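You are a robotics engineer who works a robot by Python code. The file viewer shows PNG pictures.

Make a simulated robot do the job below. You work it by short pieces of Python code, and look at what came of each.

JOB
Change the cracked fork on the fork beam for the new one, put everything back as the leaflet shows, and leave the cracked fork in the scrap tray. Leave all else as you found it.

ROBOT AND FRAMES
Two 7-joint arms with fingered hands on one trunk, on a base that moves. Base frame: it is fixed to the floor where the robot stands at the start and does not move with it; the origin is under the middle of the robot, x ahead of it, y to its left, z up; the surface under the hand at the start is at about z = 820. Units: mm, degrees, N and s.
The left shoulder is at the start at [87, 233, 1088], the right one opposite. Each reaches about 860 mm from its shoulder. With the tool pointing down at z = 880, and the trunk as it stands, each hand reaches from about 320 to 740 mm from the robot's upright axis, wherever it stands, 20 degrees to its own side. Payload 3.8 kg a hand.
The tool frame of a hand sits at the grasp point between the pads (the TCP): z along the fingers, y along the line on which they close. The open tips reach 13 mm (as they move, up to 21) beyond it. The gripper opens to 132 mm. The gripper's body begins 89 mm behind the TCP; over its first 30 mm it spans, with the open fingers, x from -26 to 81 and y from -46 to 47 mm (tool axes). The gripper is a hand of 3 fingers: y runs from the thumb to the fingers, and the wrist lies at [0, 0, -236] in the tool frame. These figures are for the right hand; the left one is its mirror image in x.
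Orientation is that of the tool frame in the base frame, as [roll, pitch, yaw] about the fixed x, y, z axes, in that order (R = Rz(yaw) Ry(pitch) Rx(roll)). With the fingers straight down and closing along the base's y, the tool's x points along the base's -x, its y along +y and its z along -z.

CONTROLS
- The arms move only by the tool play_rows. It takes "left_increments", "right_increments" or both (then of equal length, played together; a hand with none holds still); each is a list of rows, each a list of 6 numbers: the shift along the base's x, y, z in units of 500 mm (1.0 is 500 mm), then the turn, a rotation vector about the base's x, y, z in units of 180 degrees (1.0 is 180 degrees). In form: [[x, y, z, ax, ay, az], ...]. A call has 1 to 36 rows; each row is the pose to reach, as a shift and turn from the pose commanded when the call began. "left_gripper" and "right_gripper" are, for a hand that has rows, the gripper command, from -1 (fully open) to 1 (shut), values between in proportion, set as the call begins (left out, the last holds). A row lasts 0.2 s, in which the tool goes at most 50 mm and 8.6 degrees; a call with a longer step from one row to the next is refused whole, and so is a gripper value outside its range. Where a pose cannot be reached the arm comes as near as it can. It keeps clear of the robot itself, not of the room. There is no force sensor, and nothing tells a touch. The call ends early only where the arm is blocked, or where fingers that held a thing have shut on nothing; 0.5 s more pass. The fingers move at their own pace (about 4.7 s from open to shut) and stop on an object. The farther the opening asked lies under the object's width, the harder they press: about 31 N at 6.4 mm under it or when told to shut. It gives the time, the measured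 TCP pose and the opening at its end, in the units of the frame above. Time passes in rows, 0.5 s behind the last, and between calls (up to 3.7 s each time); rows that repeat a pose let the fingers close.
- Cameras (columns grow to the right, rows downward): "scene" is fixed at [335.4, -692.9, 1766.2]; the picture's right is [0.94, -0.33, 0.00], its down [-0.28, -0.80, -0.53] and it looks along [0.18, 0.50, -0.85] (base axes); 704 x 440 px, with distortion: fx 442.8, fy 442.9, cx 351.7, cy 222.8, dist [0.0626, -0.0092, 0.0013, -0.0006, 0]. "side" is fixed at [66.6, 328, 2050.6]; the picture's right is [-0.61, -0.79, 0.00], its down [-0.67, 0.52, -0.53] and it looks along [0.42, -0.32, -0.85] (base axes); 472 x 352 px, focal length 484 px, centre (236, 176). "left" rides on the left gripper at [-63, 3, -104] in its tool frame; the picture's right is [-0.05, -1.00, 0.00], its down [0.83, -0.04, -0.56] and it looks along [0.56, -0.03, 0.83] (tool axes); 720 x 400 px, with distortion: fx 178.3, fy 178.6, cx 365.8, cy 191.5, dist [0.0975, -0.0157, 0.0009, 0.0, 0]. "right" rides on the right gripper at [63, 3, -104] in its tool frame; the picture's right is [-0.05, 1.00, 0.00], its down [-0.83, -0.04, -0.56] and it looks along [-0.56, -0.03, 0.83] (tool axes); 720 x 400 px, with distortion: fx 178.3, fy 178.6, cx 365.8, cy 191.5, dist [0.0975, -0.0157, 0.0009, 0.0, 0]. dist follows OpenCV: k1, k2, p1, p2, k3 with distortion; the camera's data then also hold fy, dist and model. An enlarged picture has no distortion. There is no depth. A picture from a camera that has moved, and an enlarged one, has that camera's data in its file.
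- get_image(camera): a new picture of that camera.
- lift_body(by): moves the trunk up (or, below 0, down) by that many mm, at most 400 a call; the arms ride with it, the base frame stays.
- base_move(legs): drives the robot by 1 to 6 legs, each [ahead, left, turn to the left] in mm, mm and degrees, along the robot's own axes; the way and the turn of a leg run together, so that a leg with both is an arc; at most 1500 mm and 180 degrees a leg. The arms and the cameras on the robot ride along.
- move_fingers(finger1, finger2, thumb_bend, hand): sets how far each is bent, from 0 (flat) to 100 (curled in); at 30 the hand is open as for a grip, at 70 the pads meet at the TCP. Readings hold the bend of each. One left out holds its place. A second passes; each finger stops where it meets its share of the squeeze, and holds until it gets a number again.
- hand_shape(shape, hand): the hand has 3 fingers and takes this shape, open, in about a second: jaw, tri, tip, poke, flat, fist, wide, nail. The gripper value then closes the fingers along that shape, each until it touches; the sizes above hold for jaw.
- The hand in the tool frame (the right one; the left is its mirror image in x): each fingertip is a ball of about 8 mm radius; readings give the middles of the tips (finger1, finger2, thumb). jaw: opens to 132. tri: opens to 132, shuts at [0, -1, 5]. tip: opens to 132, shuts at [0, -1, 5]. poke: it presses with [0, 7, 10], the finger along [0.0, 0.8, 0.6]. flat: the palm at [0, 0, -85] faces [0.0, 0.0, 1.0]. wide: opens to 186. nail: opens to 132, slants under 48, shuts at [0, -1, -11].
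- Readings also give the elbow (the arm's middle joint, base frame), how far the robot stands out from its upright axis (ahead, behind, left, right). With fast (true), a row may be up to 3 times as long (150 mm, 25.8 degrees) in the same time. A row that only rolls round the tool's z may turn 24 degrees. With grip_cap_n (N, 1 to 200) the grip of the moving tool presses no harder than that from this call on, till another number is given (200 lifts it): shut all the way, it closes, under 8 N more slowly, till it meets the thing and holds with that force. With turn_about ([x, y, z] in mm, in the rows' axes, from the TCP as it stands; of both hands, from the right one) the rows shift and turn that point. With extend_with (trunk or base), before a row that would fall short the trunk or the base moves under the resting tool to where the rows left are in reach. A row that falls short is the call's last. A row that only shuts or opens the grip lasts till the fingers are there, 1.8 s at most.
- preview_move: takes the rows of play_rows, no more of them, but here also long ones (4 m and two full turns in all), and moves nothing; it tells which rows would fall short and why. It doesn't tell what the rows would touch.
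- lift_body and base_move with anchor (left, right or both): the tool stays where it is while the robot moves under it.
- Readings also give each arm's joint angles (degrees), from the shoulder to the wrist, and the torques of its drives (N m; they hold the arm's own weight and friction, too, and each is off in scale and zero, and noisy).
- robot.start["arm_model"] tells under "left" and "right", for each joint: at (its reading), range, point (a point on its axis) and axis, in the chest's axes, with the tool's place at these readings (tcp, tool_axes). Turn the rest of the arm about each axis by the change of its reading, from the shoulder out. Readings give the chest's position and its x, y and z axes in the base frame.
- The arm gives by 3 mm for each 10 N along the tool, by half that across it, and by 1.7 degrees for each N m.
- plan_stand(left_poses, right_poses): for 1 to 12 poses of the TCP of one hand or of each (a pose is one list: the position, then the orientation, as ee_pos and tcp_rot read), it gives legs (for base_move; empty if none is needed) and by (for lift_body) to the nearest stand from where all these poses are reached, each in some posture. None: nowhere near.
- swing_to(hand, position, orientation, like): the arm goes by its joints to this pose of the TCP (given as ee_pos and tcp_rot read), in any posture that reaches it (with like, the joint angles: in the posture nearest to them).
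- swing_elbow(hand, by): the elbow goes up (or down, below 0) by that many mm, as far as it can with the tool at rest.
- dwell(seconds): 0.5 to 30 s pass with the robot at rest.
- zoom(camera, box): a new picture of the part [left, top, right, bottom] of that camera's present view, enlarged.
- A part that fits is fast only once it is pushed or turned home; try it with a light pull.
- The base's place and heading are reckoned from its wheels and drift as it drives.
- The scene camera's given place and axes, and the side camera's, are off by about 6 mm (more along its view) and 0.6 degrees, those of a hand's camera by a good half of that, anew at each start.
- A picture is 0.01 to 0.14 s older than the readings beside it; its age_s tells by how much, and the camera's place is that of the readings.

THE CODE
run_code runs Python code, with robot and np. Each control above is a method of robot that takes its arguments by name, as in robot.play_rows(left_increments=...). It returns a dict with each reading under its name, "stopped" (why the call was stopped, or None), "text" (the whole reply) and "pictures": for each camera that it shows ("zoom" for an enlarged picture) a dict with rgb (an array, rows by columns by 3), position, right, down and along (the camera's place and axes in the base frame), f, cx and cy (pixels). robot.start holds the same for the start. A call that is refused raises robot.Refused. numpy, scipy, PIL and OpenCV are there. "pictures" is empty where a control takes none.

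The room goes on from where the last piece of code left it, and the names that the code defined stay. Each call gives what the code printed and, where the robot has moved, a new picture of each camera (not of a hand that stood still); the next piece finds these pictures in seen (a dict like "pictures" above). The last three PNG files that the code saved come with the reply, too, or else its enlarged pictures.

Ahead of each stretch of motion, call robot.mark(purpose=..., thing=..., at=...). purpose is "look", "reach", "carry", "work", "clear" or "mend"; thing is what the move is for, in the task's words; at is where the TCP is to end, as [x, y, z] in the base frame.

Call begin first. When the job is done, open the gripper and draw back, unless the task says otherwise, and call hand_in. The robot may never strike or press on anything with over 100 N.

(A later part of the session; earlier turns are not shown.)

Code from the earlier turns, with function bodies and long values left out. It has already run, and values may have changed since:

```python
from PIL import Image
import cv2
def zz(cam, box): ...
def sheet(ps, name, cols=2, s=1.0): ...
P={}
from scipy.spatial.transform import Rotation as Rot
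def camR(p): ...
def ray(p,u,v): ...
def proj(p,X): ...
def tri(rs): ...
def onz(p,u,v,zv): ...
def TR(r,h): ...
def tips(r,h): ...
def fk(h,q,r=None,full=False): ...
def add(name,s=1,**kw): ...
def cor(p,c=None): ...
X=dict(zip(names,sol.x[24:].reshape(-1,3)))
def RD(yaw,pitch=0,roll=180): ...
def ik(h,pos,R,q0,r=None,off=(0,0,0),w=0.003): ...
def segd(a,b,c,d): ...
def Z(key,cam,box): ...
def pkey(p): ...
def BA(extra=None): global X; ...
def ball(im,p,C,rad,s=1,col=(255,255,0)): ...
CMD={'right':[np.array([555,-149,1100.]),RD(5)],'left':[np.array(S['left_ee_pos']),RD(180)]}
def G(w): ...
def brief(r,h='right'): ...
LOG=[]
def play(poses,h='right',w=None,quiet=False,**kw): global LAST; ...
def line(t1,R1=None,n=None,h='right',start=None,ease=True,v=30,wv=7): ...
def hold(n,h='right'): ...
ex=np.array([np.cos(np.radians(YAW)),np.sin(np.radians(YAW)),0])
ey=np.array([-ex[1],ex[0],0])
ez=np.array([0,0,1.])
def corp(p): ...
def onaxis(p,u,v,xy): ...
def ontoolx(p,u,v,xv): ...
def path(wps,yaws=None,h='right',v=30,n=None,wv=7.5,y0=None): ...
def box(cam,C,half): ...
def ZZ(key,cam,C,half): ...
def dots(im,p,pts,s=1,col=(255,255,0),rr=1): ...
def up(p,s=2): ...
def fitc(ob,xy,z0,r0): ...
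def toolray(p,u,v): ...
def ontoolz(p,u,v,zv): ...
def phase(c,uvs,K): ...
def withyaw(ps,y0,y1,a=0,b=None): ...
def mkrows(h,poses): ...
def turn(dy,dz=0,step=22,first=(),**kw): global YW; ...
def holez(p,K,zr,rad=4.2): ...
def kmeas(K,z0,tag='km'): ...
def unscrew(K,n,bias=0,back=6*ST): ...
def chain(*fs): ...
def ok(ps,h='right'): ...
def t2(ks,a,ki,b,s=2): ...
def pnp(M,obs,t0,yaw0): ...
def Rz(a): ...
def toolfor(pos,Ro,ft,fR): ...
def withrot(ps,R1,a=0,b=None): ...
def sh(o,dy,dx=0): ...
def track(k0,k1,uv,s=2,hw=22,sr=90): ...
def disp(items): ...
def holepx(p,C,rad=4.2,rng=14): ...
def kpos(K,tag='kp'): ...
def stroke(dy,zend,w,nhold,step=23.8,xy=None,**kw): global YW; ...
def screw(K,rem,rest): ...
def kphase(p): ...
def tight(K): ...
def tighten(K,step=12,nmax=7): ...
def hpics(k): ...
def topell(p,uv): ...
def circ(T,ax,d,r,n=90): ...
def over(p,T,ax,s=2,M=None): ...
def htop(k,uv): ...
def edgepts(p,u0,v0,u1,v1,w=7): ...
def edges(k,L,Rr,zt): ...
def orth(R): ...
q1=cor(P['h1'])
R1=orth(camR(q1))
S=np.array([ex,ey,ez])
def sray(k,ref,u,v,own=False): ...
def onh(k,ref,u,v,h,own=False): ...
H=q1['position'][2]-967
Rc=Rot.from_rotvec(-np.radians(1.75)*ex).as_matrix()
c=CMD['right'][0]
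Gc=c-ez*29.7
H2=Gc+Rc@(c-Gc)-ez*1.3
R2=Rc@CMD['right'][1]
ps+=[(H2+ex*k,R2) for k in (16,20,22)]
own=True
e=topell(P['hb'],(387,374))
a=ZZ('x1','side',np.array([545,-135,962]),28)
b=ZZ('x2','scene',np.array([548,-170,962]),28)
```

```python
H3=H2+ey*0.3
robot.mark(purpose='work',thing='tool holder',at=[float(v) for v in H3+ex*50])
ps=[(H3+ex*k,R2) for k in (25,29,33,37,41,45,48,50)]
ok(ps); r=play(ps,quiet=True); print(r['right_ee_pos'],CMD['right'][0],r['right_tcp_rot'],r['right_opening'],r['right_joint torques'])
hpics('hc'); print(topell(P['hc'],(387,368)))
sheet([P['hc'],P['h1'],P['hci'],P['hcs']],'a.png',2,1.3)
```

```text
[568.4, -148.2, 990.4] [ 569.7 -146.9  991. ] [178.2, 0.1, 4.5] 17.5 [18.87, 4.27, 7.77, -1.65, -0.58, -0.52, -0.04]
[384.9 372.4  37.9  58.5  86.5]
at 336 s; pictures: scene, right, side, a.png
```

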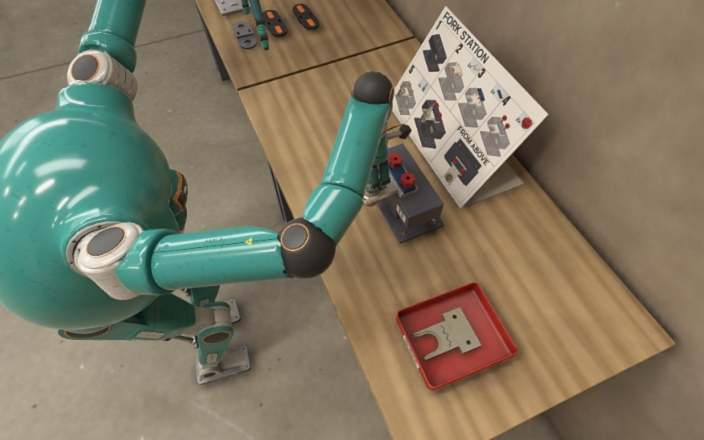

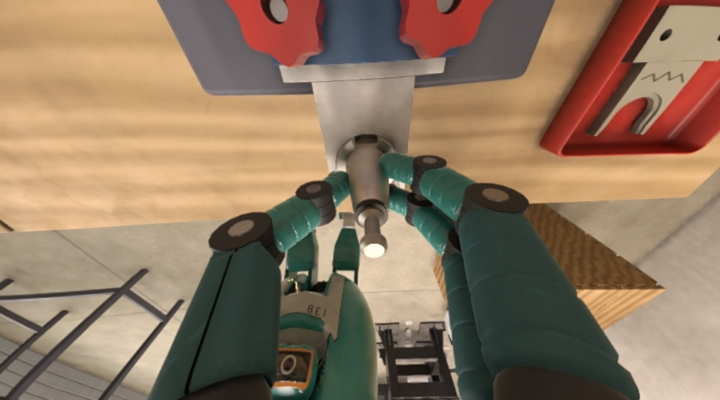

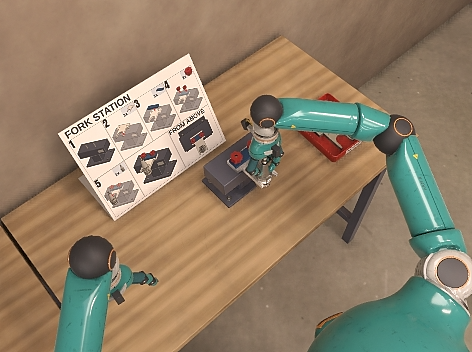

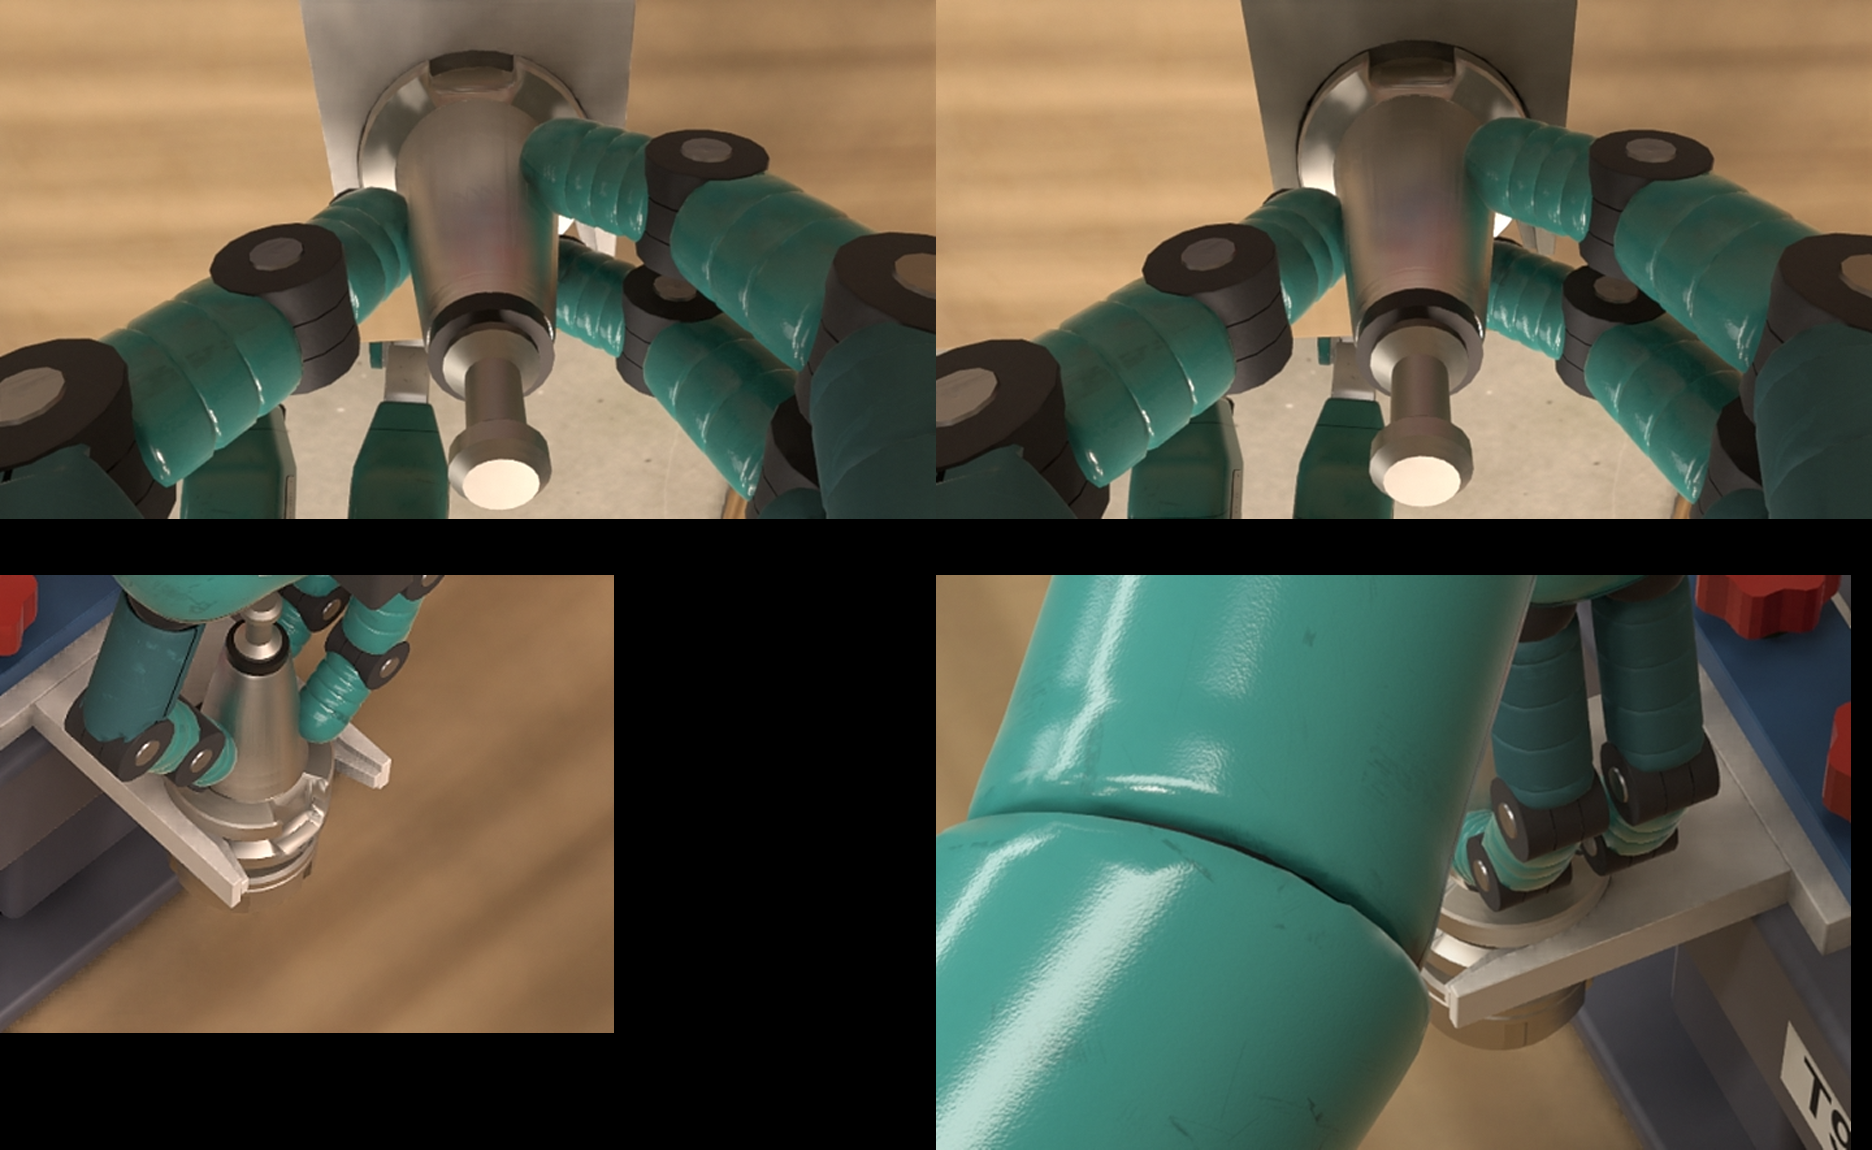

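```python
r=play([(H3+ex*k,R2) for k in (48,46)],quiet=True); print(r['right_ee_pos'],CMD['right'][0],r['right_tcp_rot'],r['right_opening'],r['right_joint torques'])
hpics('hd'); print(topell(P['hd'],(387,372)))
sheet([P['hd'],P['hc'],P['hdi'],P['hds']],'a.png',2,1.3)
```

```text
[566.3, -149.4, 992.2] [ 565.7 -147.2  991. ] [178.2, 0.0, 4.5] 17.5 [18.94, 5.12, 8.16, -0.75, -0.05, -0.02, 0.01]
[385.  375.1  37.   58.3  86.5]
at 337 s; pictures: scene, side, a.png
```

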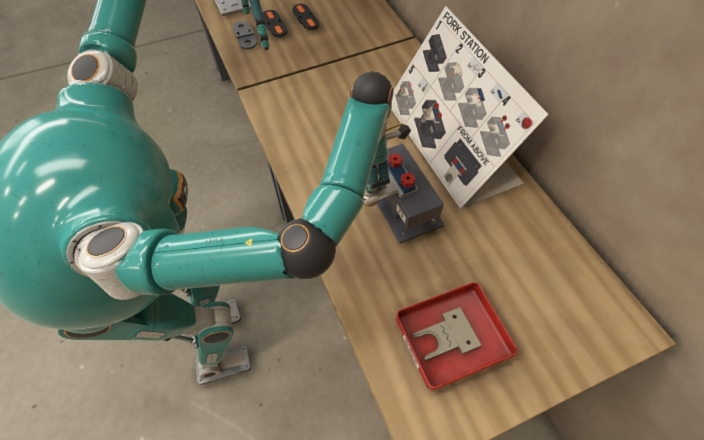

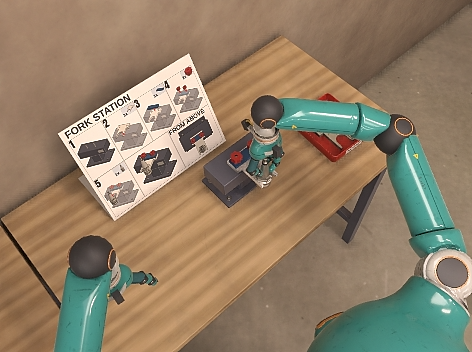

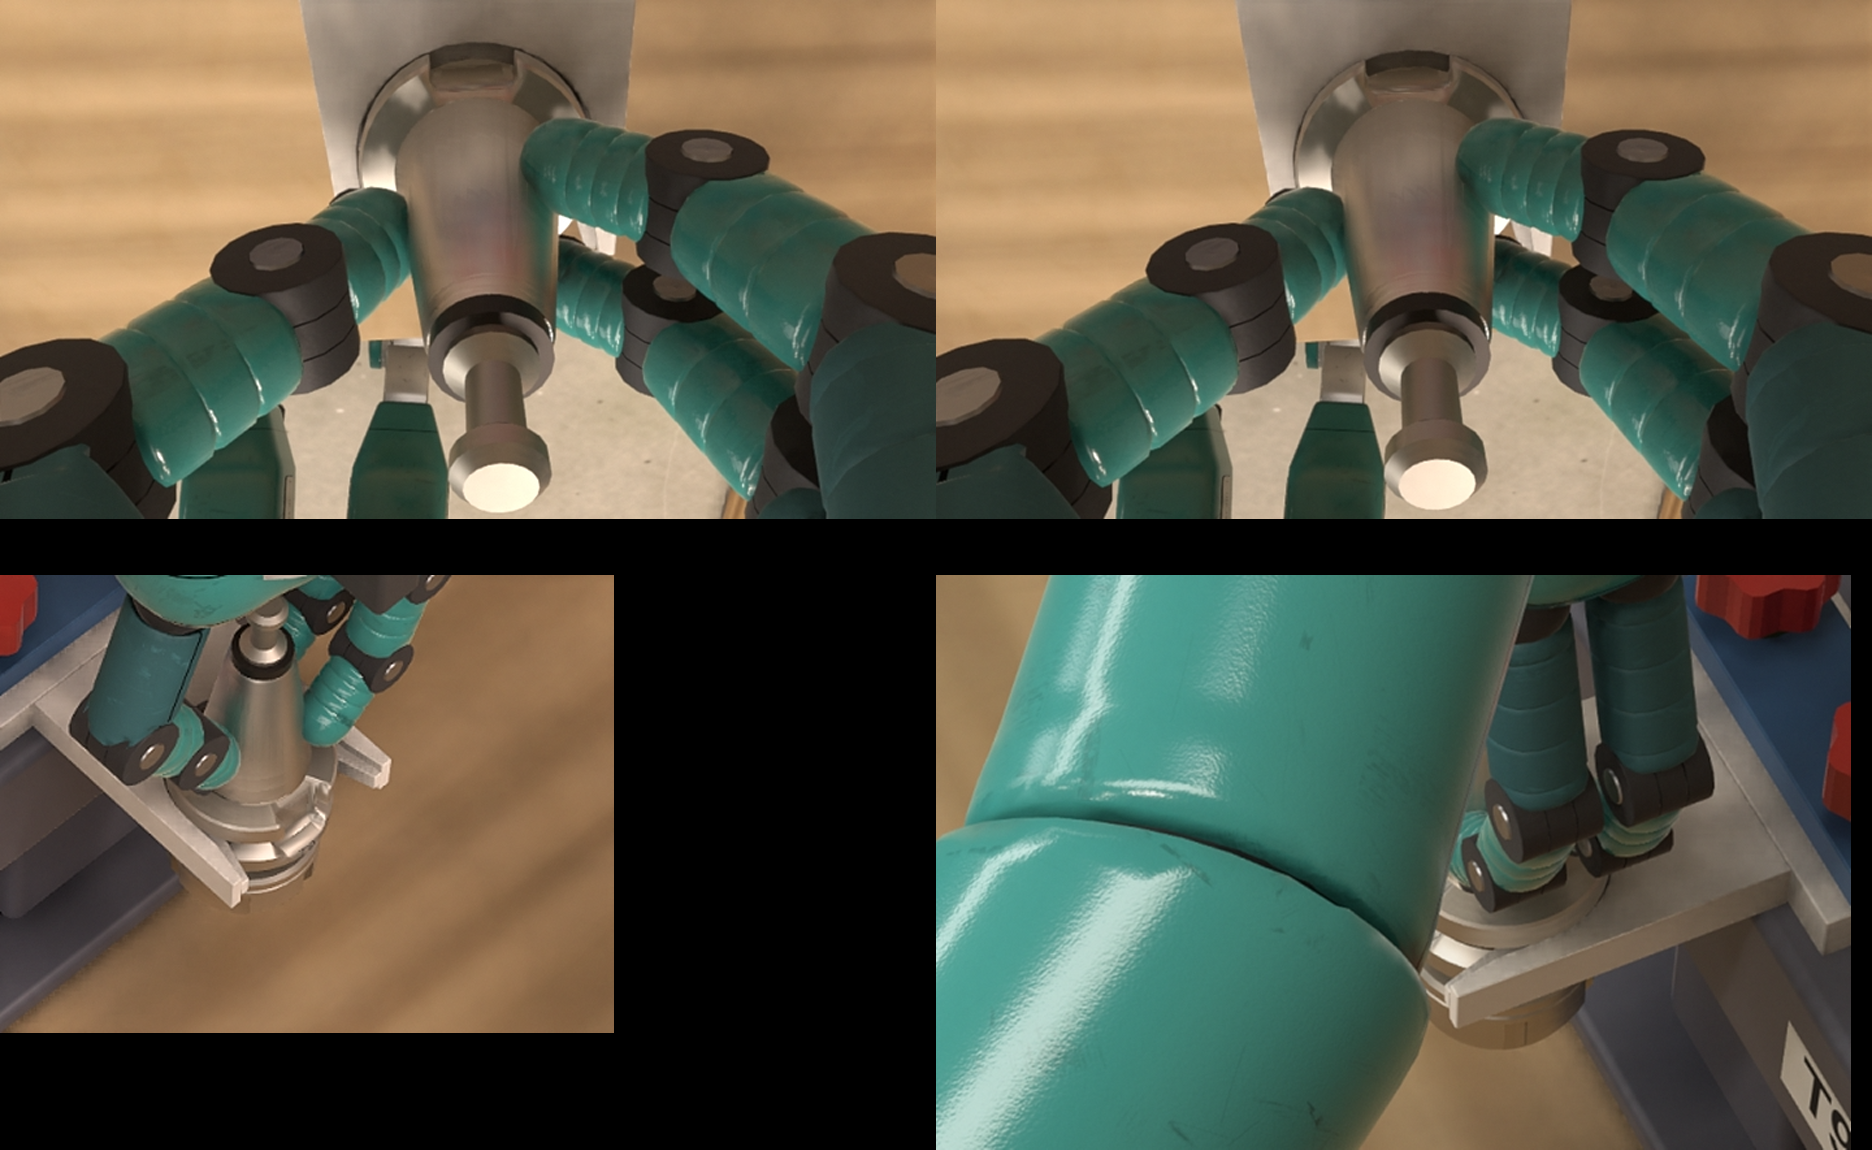

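```python
r=play([(H3+ex*k,R2) for k in (43.5,)],quiet=True); print(r['right_ee_pos'],CMD['right'][0],r['right_tcp_rot'],r['right_opening'],r['right_joint torques'])
hpics('he'); print(topell(P['he'],(387,374)))
sheet([P['he'],P['hd'],P['hei'],P['hes']],'a.png',2,1.3)
```

```text
[564.4, -148.1, 991.0] [ 563.2 -147.4  991. ] [178.2, -0.1, 4.5] 17.5 [18.18, 4.85, 7.5, -0.97, 0.05, 0.1, -0.01]
[384.5 375.5  36.8  58.2  86.6]
at 337 s; pictures: scene, right, side, a.png
```

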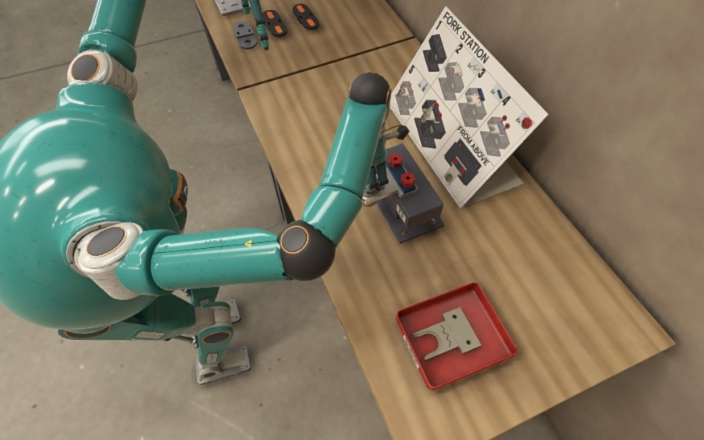

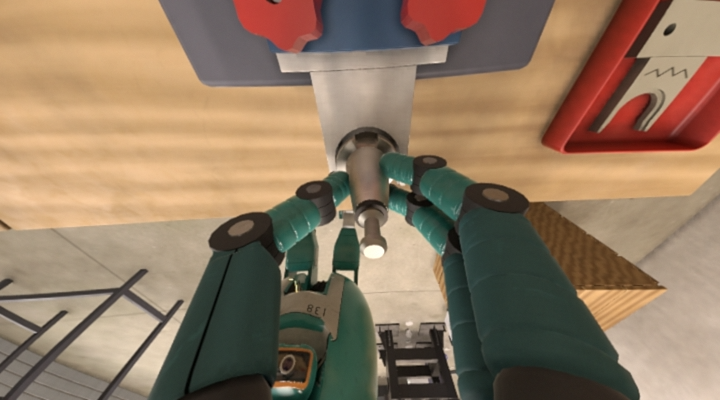

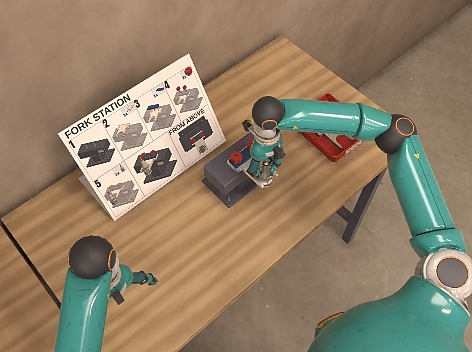

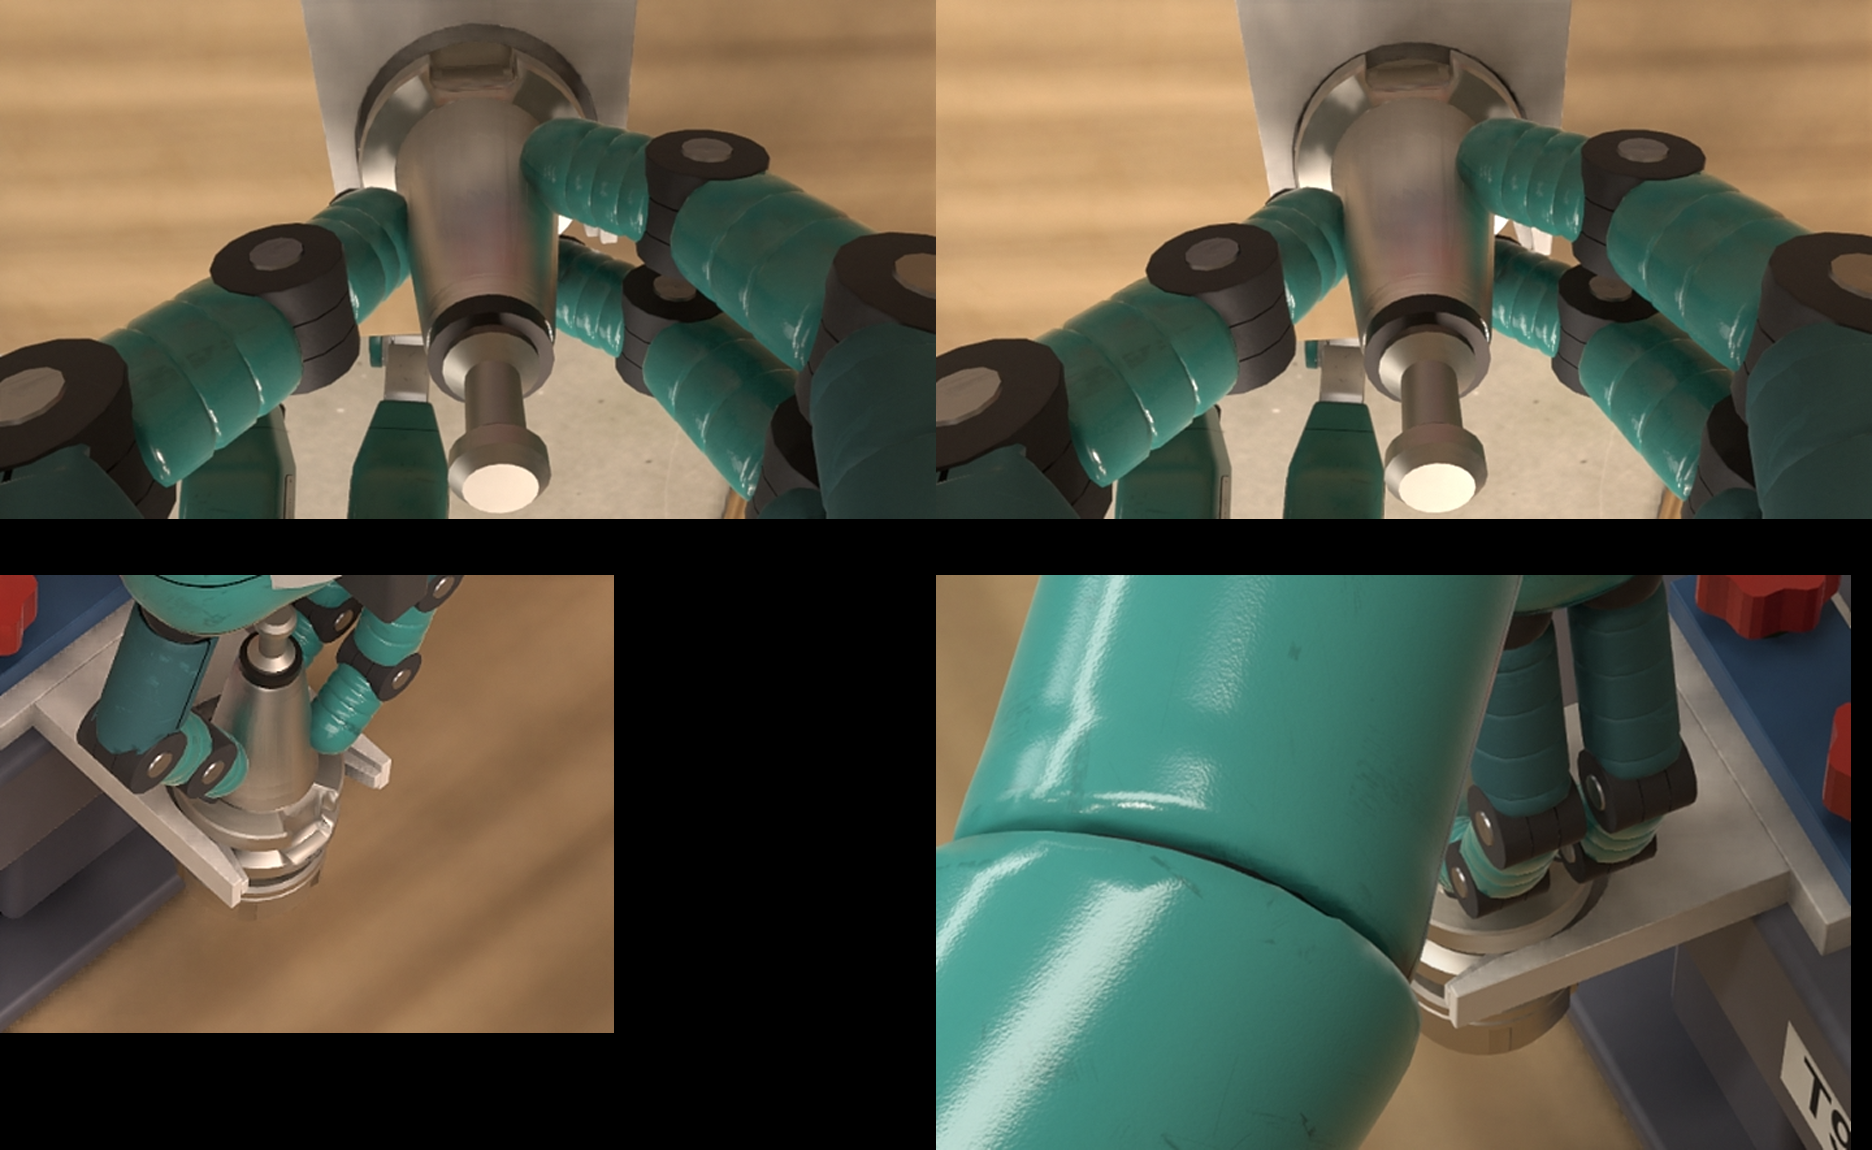

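```python
p=P['haf']; 
# rectified top view of the fork at rib height
xs=np.arange(35,-30,-0.1); ys=np.arange(35,-35,-0.1)
o=X['stud'].copy(); o[2]=964
Gd=o+xs[:,None,None]*ex+ys[None,:,None]*ey
uv=proj(cor(p),Gd).astype(np.float32); im=cv2.remap(p['rgb'],uv[...,0],uv[...,1],cv2.INTER_CUBIC)
Image.fromarray(im).resize((1400,1300)).save('a.png')
am=robot.start['arm_model']['right']; print(str(am)[:900])
for c_,R_,r_ in LOG[-5:]: print(r_['time'],r_['right_joint torques'])
```

```text
{'at': [15.34, 146.67, 45.12, 90.17, -33.9, 104.4, 131.63], 'range': [[-66.0, 170.0], [-23.0, 147.0], [-147.0, 147.0], [2.0, 144.0], [-164.0, 164.0], [-115.0, 115.0], [-172.0, 172.0]], 'point': [[20.0, -173.9, 0.0], [25.4, -242.7, 0.7], [9.1, -296.5, 79.4], [-13.0, -403.0, 279.3], [33.2, -358.2, 355.5], [141.7, -228.0, 466.1], [166.3, -228.0, 416.9]], 'axis': [[0.0, -0.9553, 0.2955], [-0.9644, -0.0782, -0.2528], [-0.1682, -0.5561, 0.8139], [-0.8274, 0.5284, 0.1901], [0.5363, 0.6431, 0.5466], [-0.5938, 0.7477, -0.2971], [0.4476, 0.0001, -0.8942]], 'slides': [False, False, False, False, False, False, False], 'tcp': [247.5, -228.0, 254.8], 'tool_axes': [[-0.8942, 0.0005, -0.4476], [0.0004, 1.0, 0.0003], [0.4476, 0.0001, -0.8942]]}
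333.1 [18.14, 4.16, 8.34, -1.17, -0.01, 0.07, 0.03]
334.4 [19.06, 4.41, 7.95, -1.2, -0.11, 0.05, -0.03]
336.3 [18.87, 4.27, 7.77, -1.65, -0.58, -0.52, -0.04]
336.9 [18.94, 5.12, 8.16, -0.75, -0.05, -0.02, 0.01]
337.4 [18.18, 4.85, 7.5, -0.97, 0.05, 0.1, -0.01]
at 337 s; pictures: a.png
```

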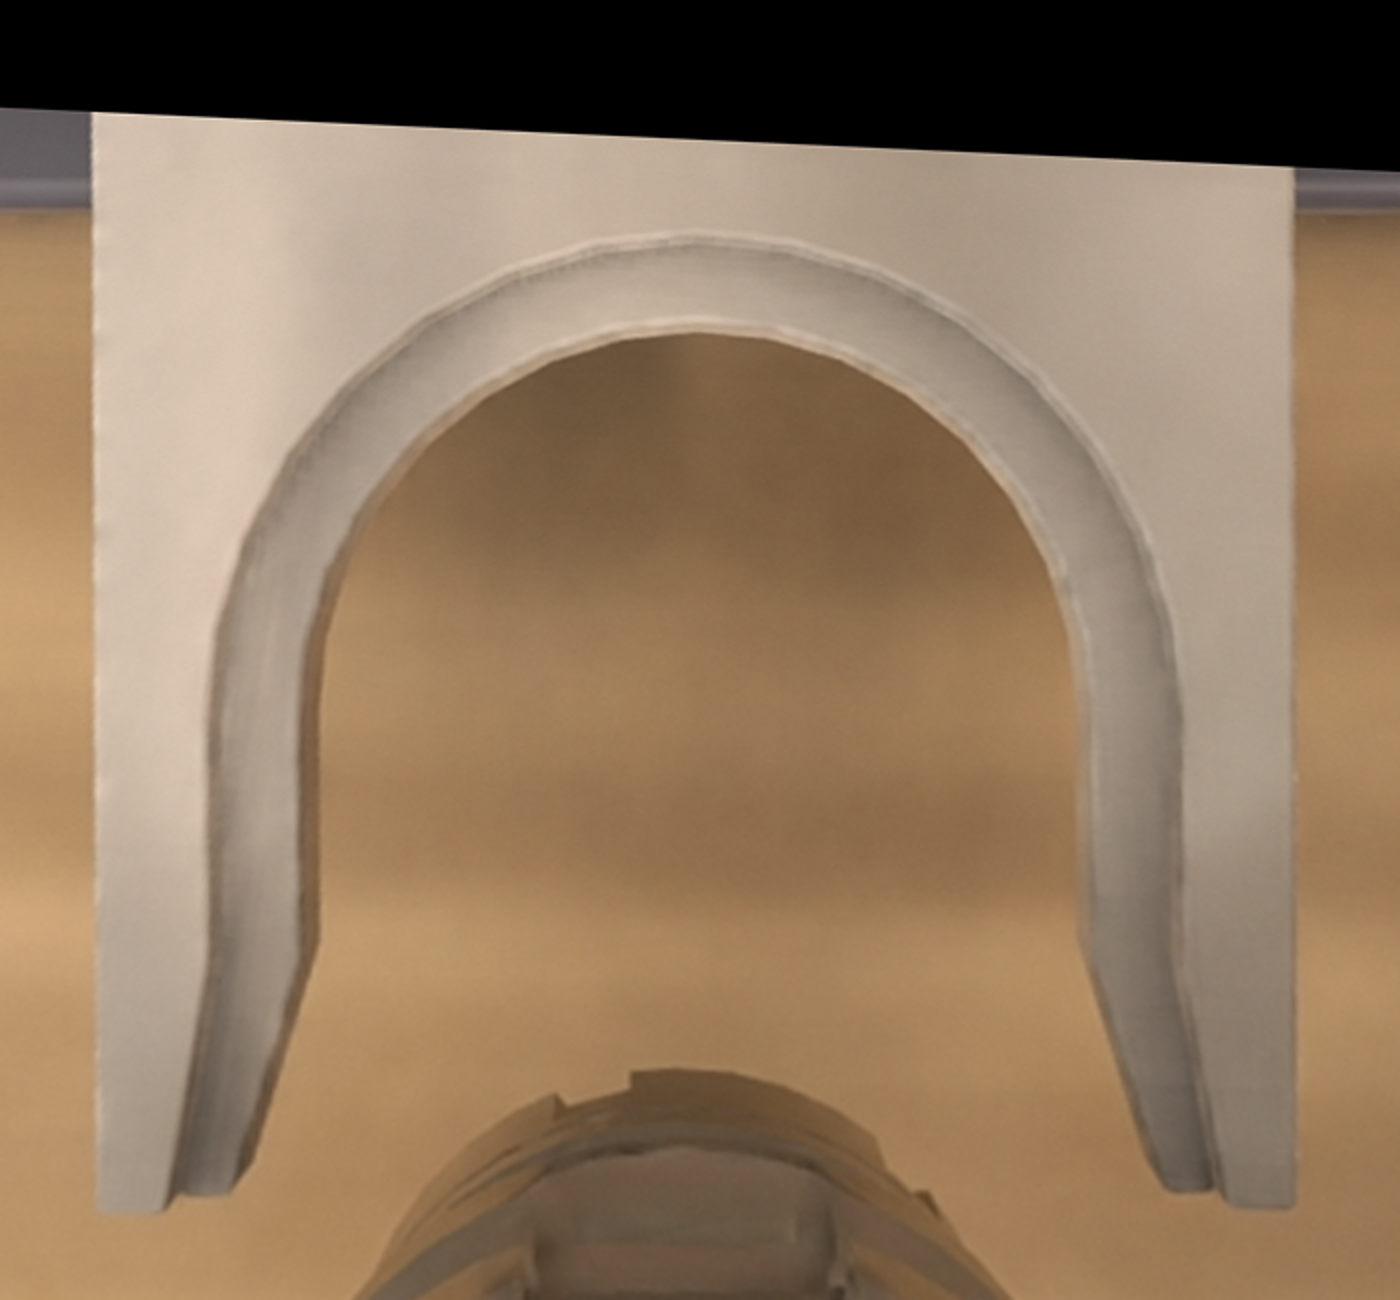

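```python
robot.mark(purpose='work',thing='tool holder',at=[float(v) for v in H3+ex*47.3])
r=play([(H3+ex*k,R2) for k in (46.5,49,51,51,47.3)],quiet=True); print(r['right_ee_pos'],r['right_opening'],r['right_joint torques'])
Z('hf','right',[290,120,440,260])
robot.mark(purpose='clear',thing='tool holder',at=[470,-240,1100])
r=play(hold(4),w=46,quiet=True); print(r['right_ee_pos'],r['right_opening'],r['right_joint torques'])
hpics('hg')
sheet([P['hf'],P['hg'],P['hgi'],P['hgs']],'a.png',2,1.3)
```

```text
[568.1, -147.6, 991.1] 17.5 [19.43, 5.11, 8.23, -0.99, 0.05, -0.06, 0.01]
[566.9, -147.3, 991.5] 45.8 [16.87, 4.25, 6.37, -1.07, -0.05, 0.05, -0.01]
at 341 s; pictures: scene, right, side, a.png
```

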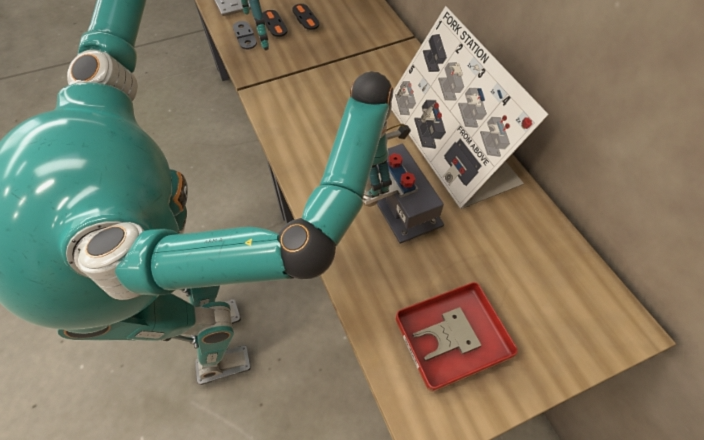

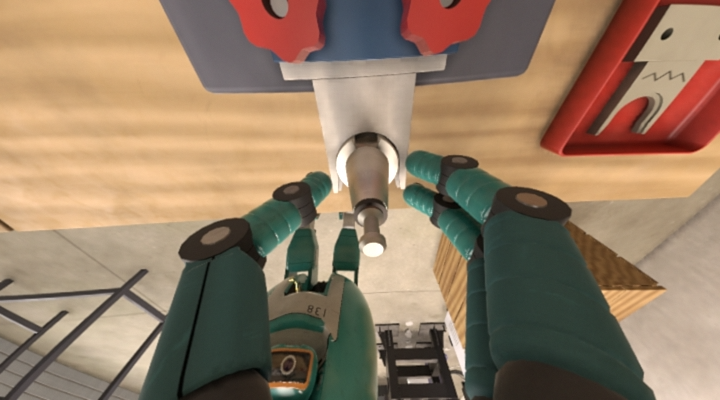

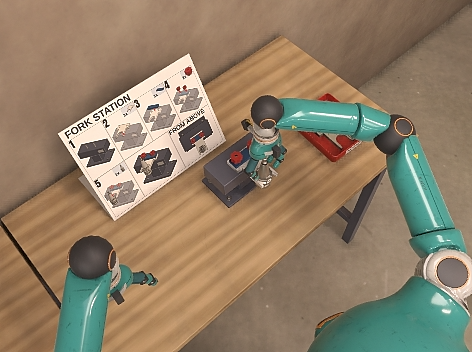

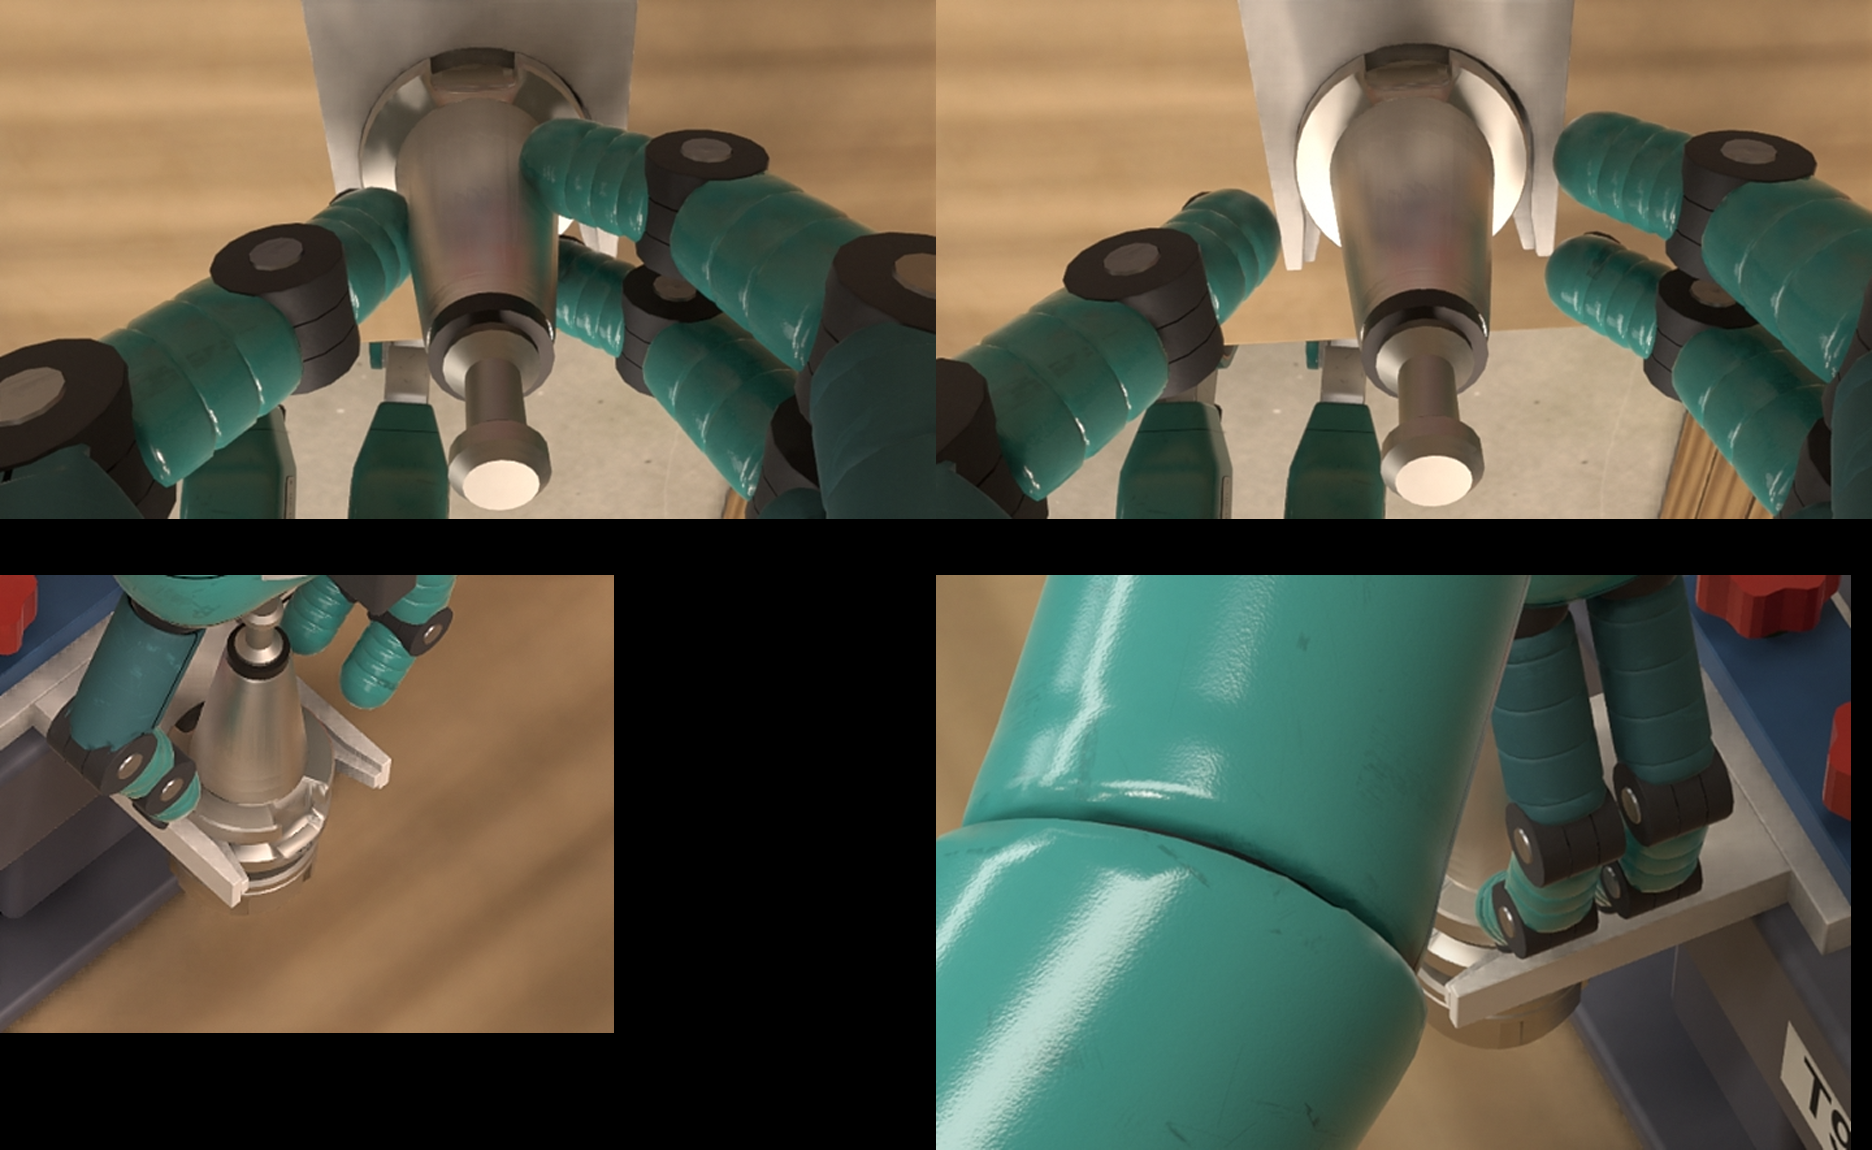

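```python
c=CMD['right'][0].copy()
robot.mark(purpose='clear',thing='tool holder',at=[440,-215,1095])
ps=path([c+ez*45,c+[-6,0,82],[510,-175,1092],[440,-215,1095]],n=12); ok(ps)
r=play(ps,w=100,quiet=True); print(r['right_ee_pos'],r['right_opening'])
a=Z('ends','scene',[345,145,425,215]); b=Z('endi','side',[215,130,285,195])
sheet([P['sc1'],a,P['si1'],b],'a.png',2,1.3)
s0=robot.start['pictures']; s1={k:robot.get_image(camera=k)['pictures'][k] for k in ('scene','side')}
sheet([s0['scene'],s1['scene'],s0['side'],s1['side']],'b.png',2,1.35)
sheet([Z('endt','scene',[385,270,530,400]),Z('endl','side',[45,45,235,225])],'c.png',2,1.4)
```

```text
[440.8, -215.1, 1096.6] 99.6
at 343 s; pictures: scene, right, side, a.png, b.png, c.png
```

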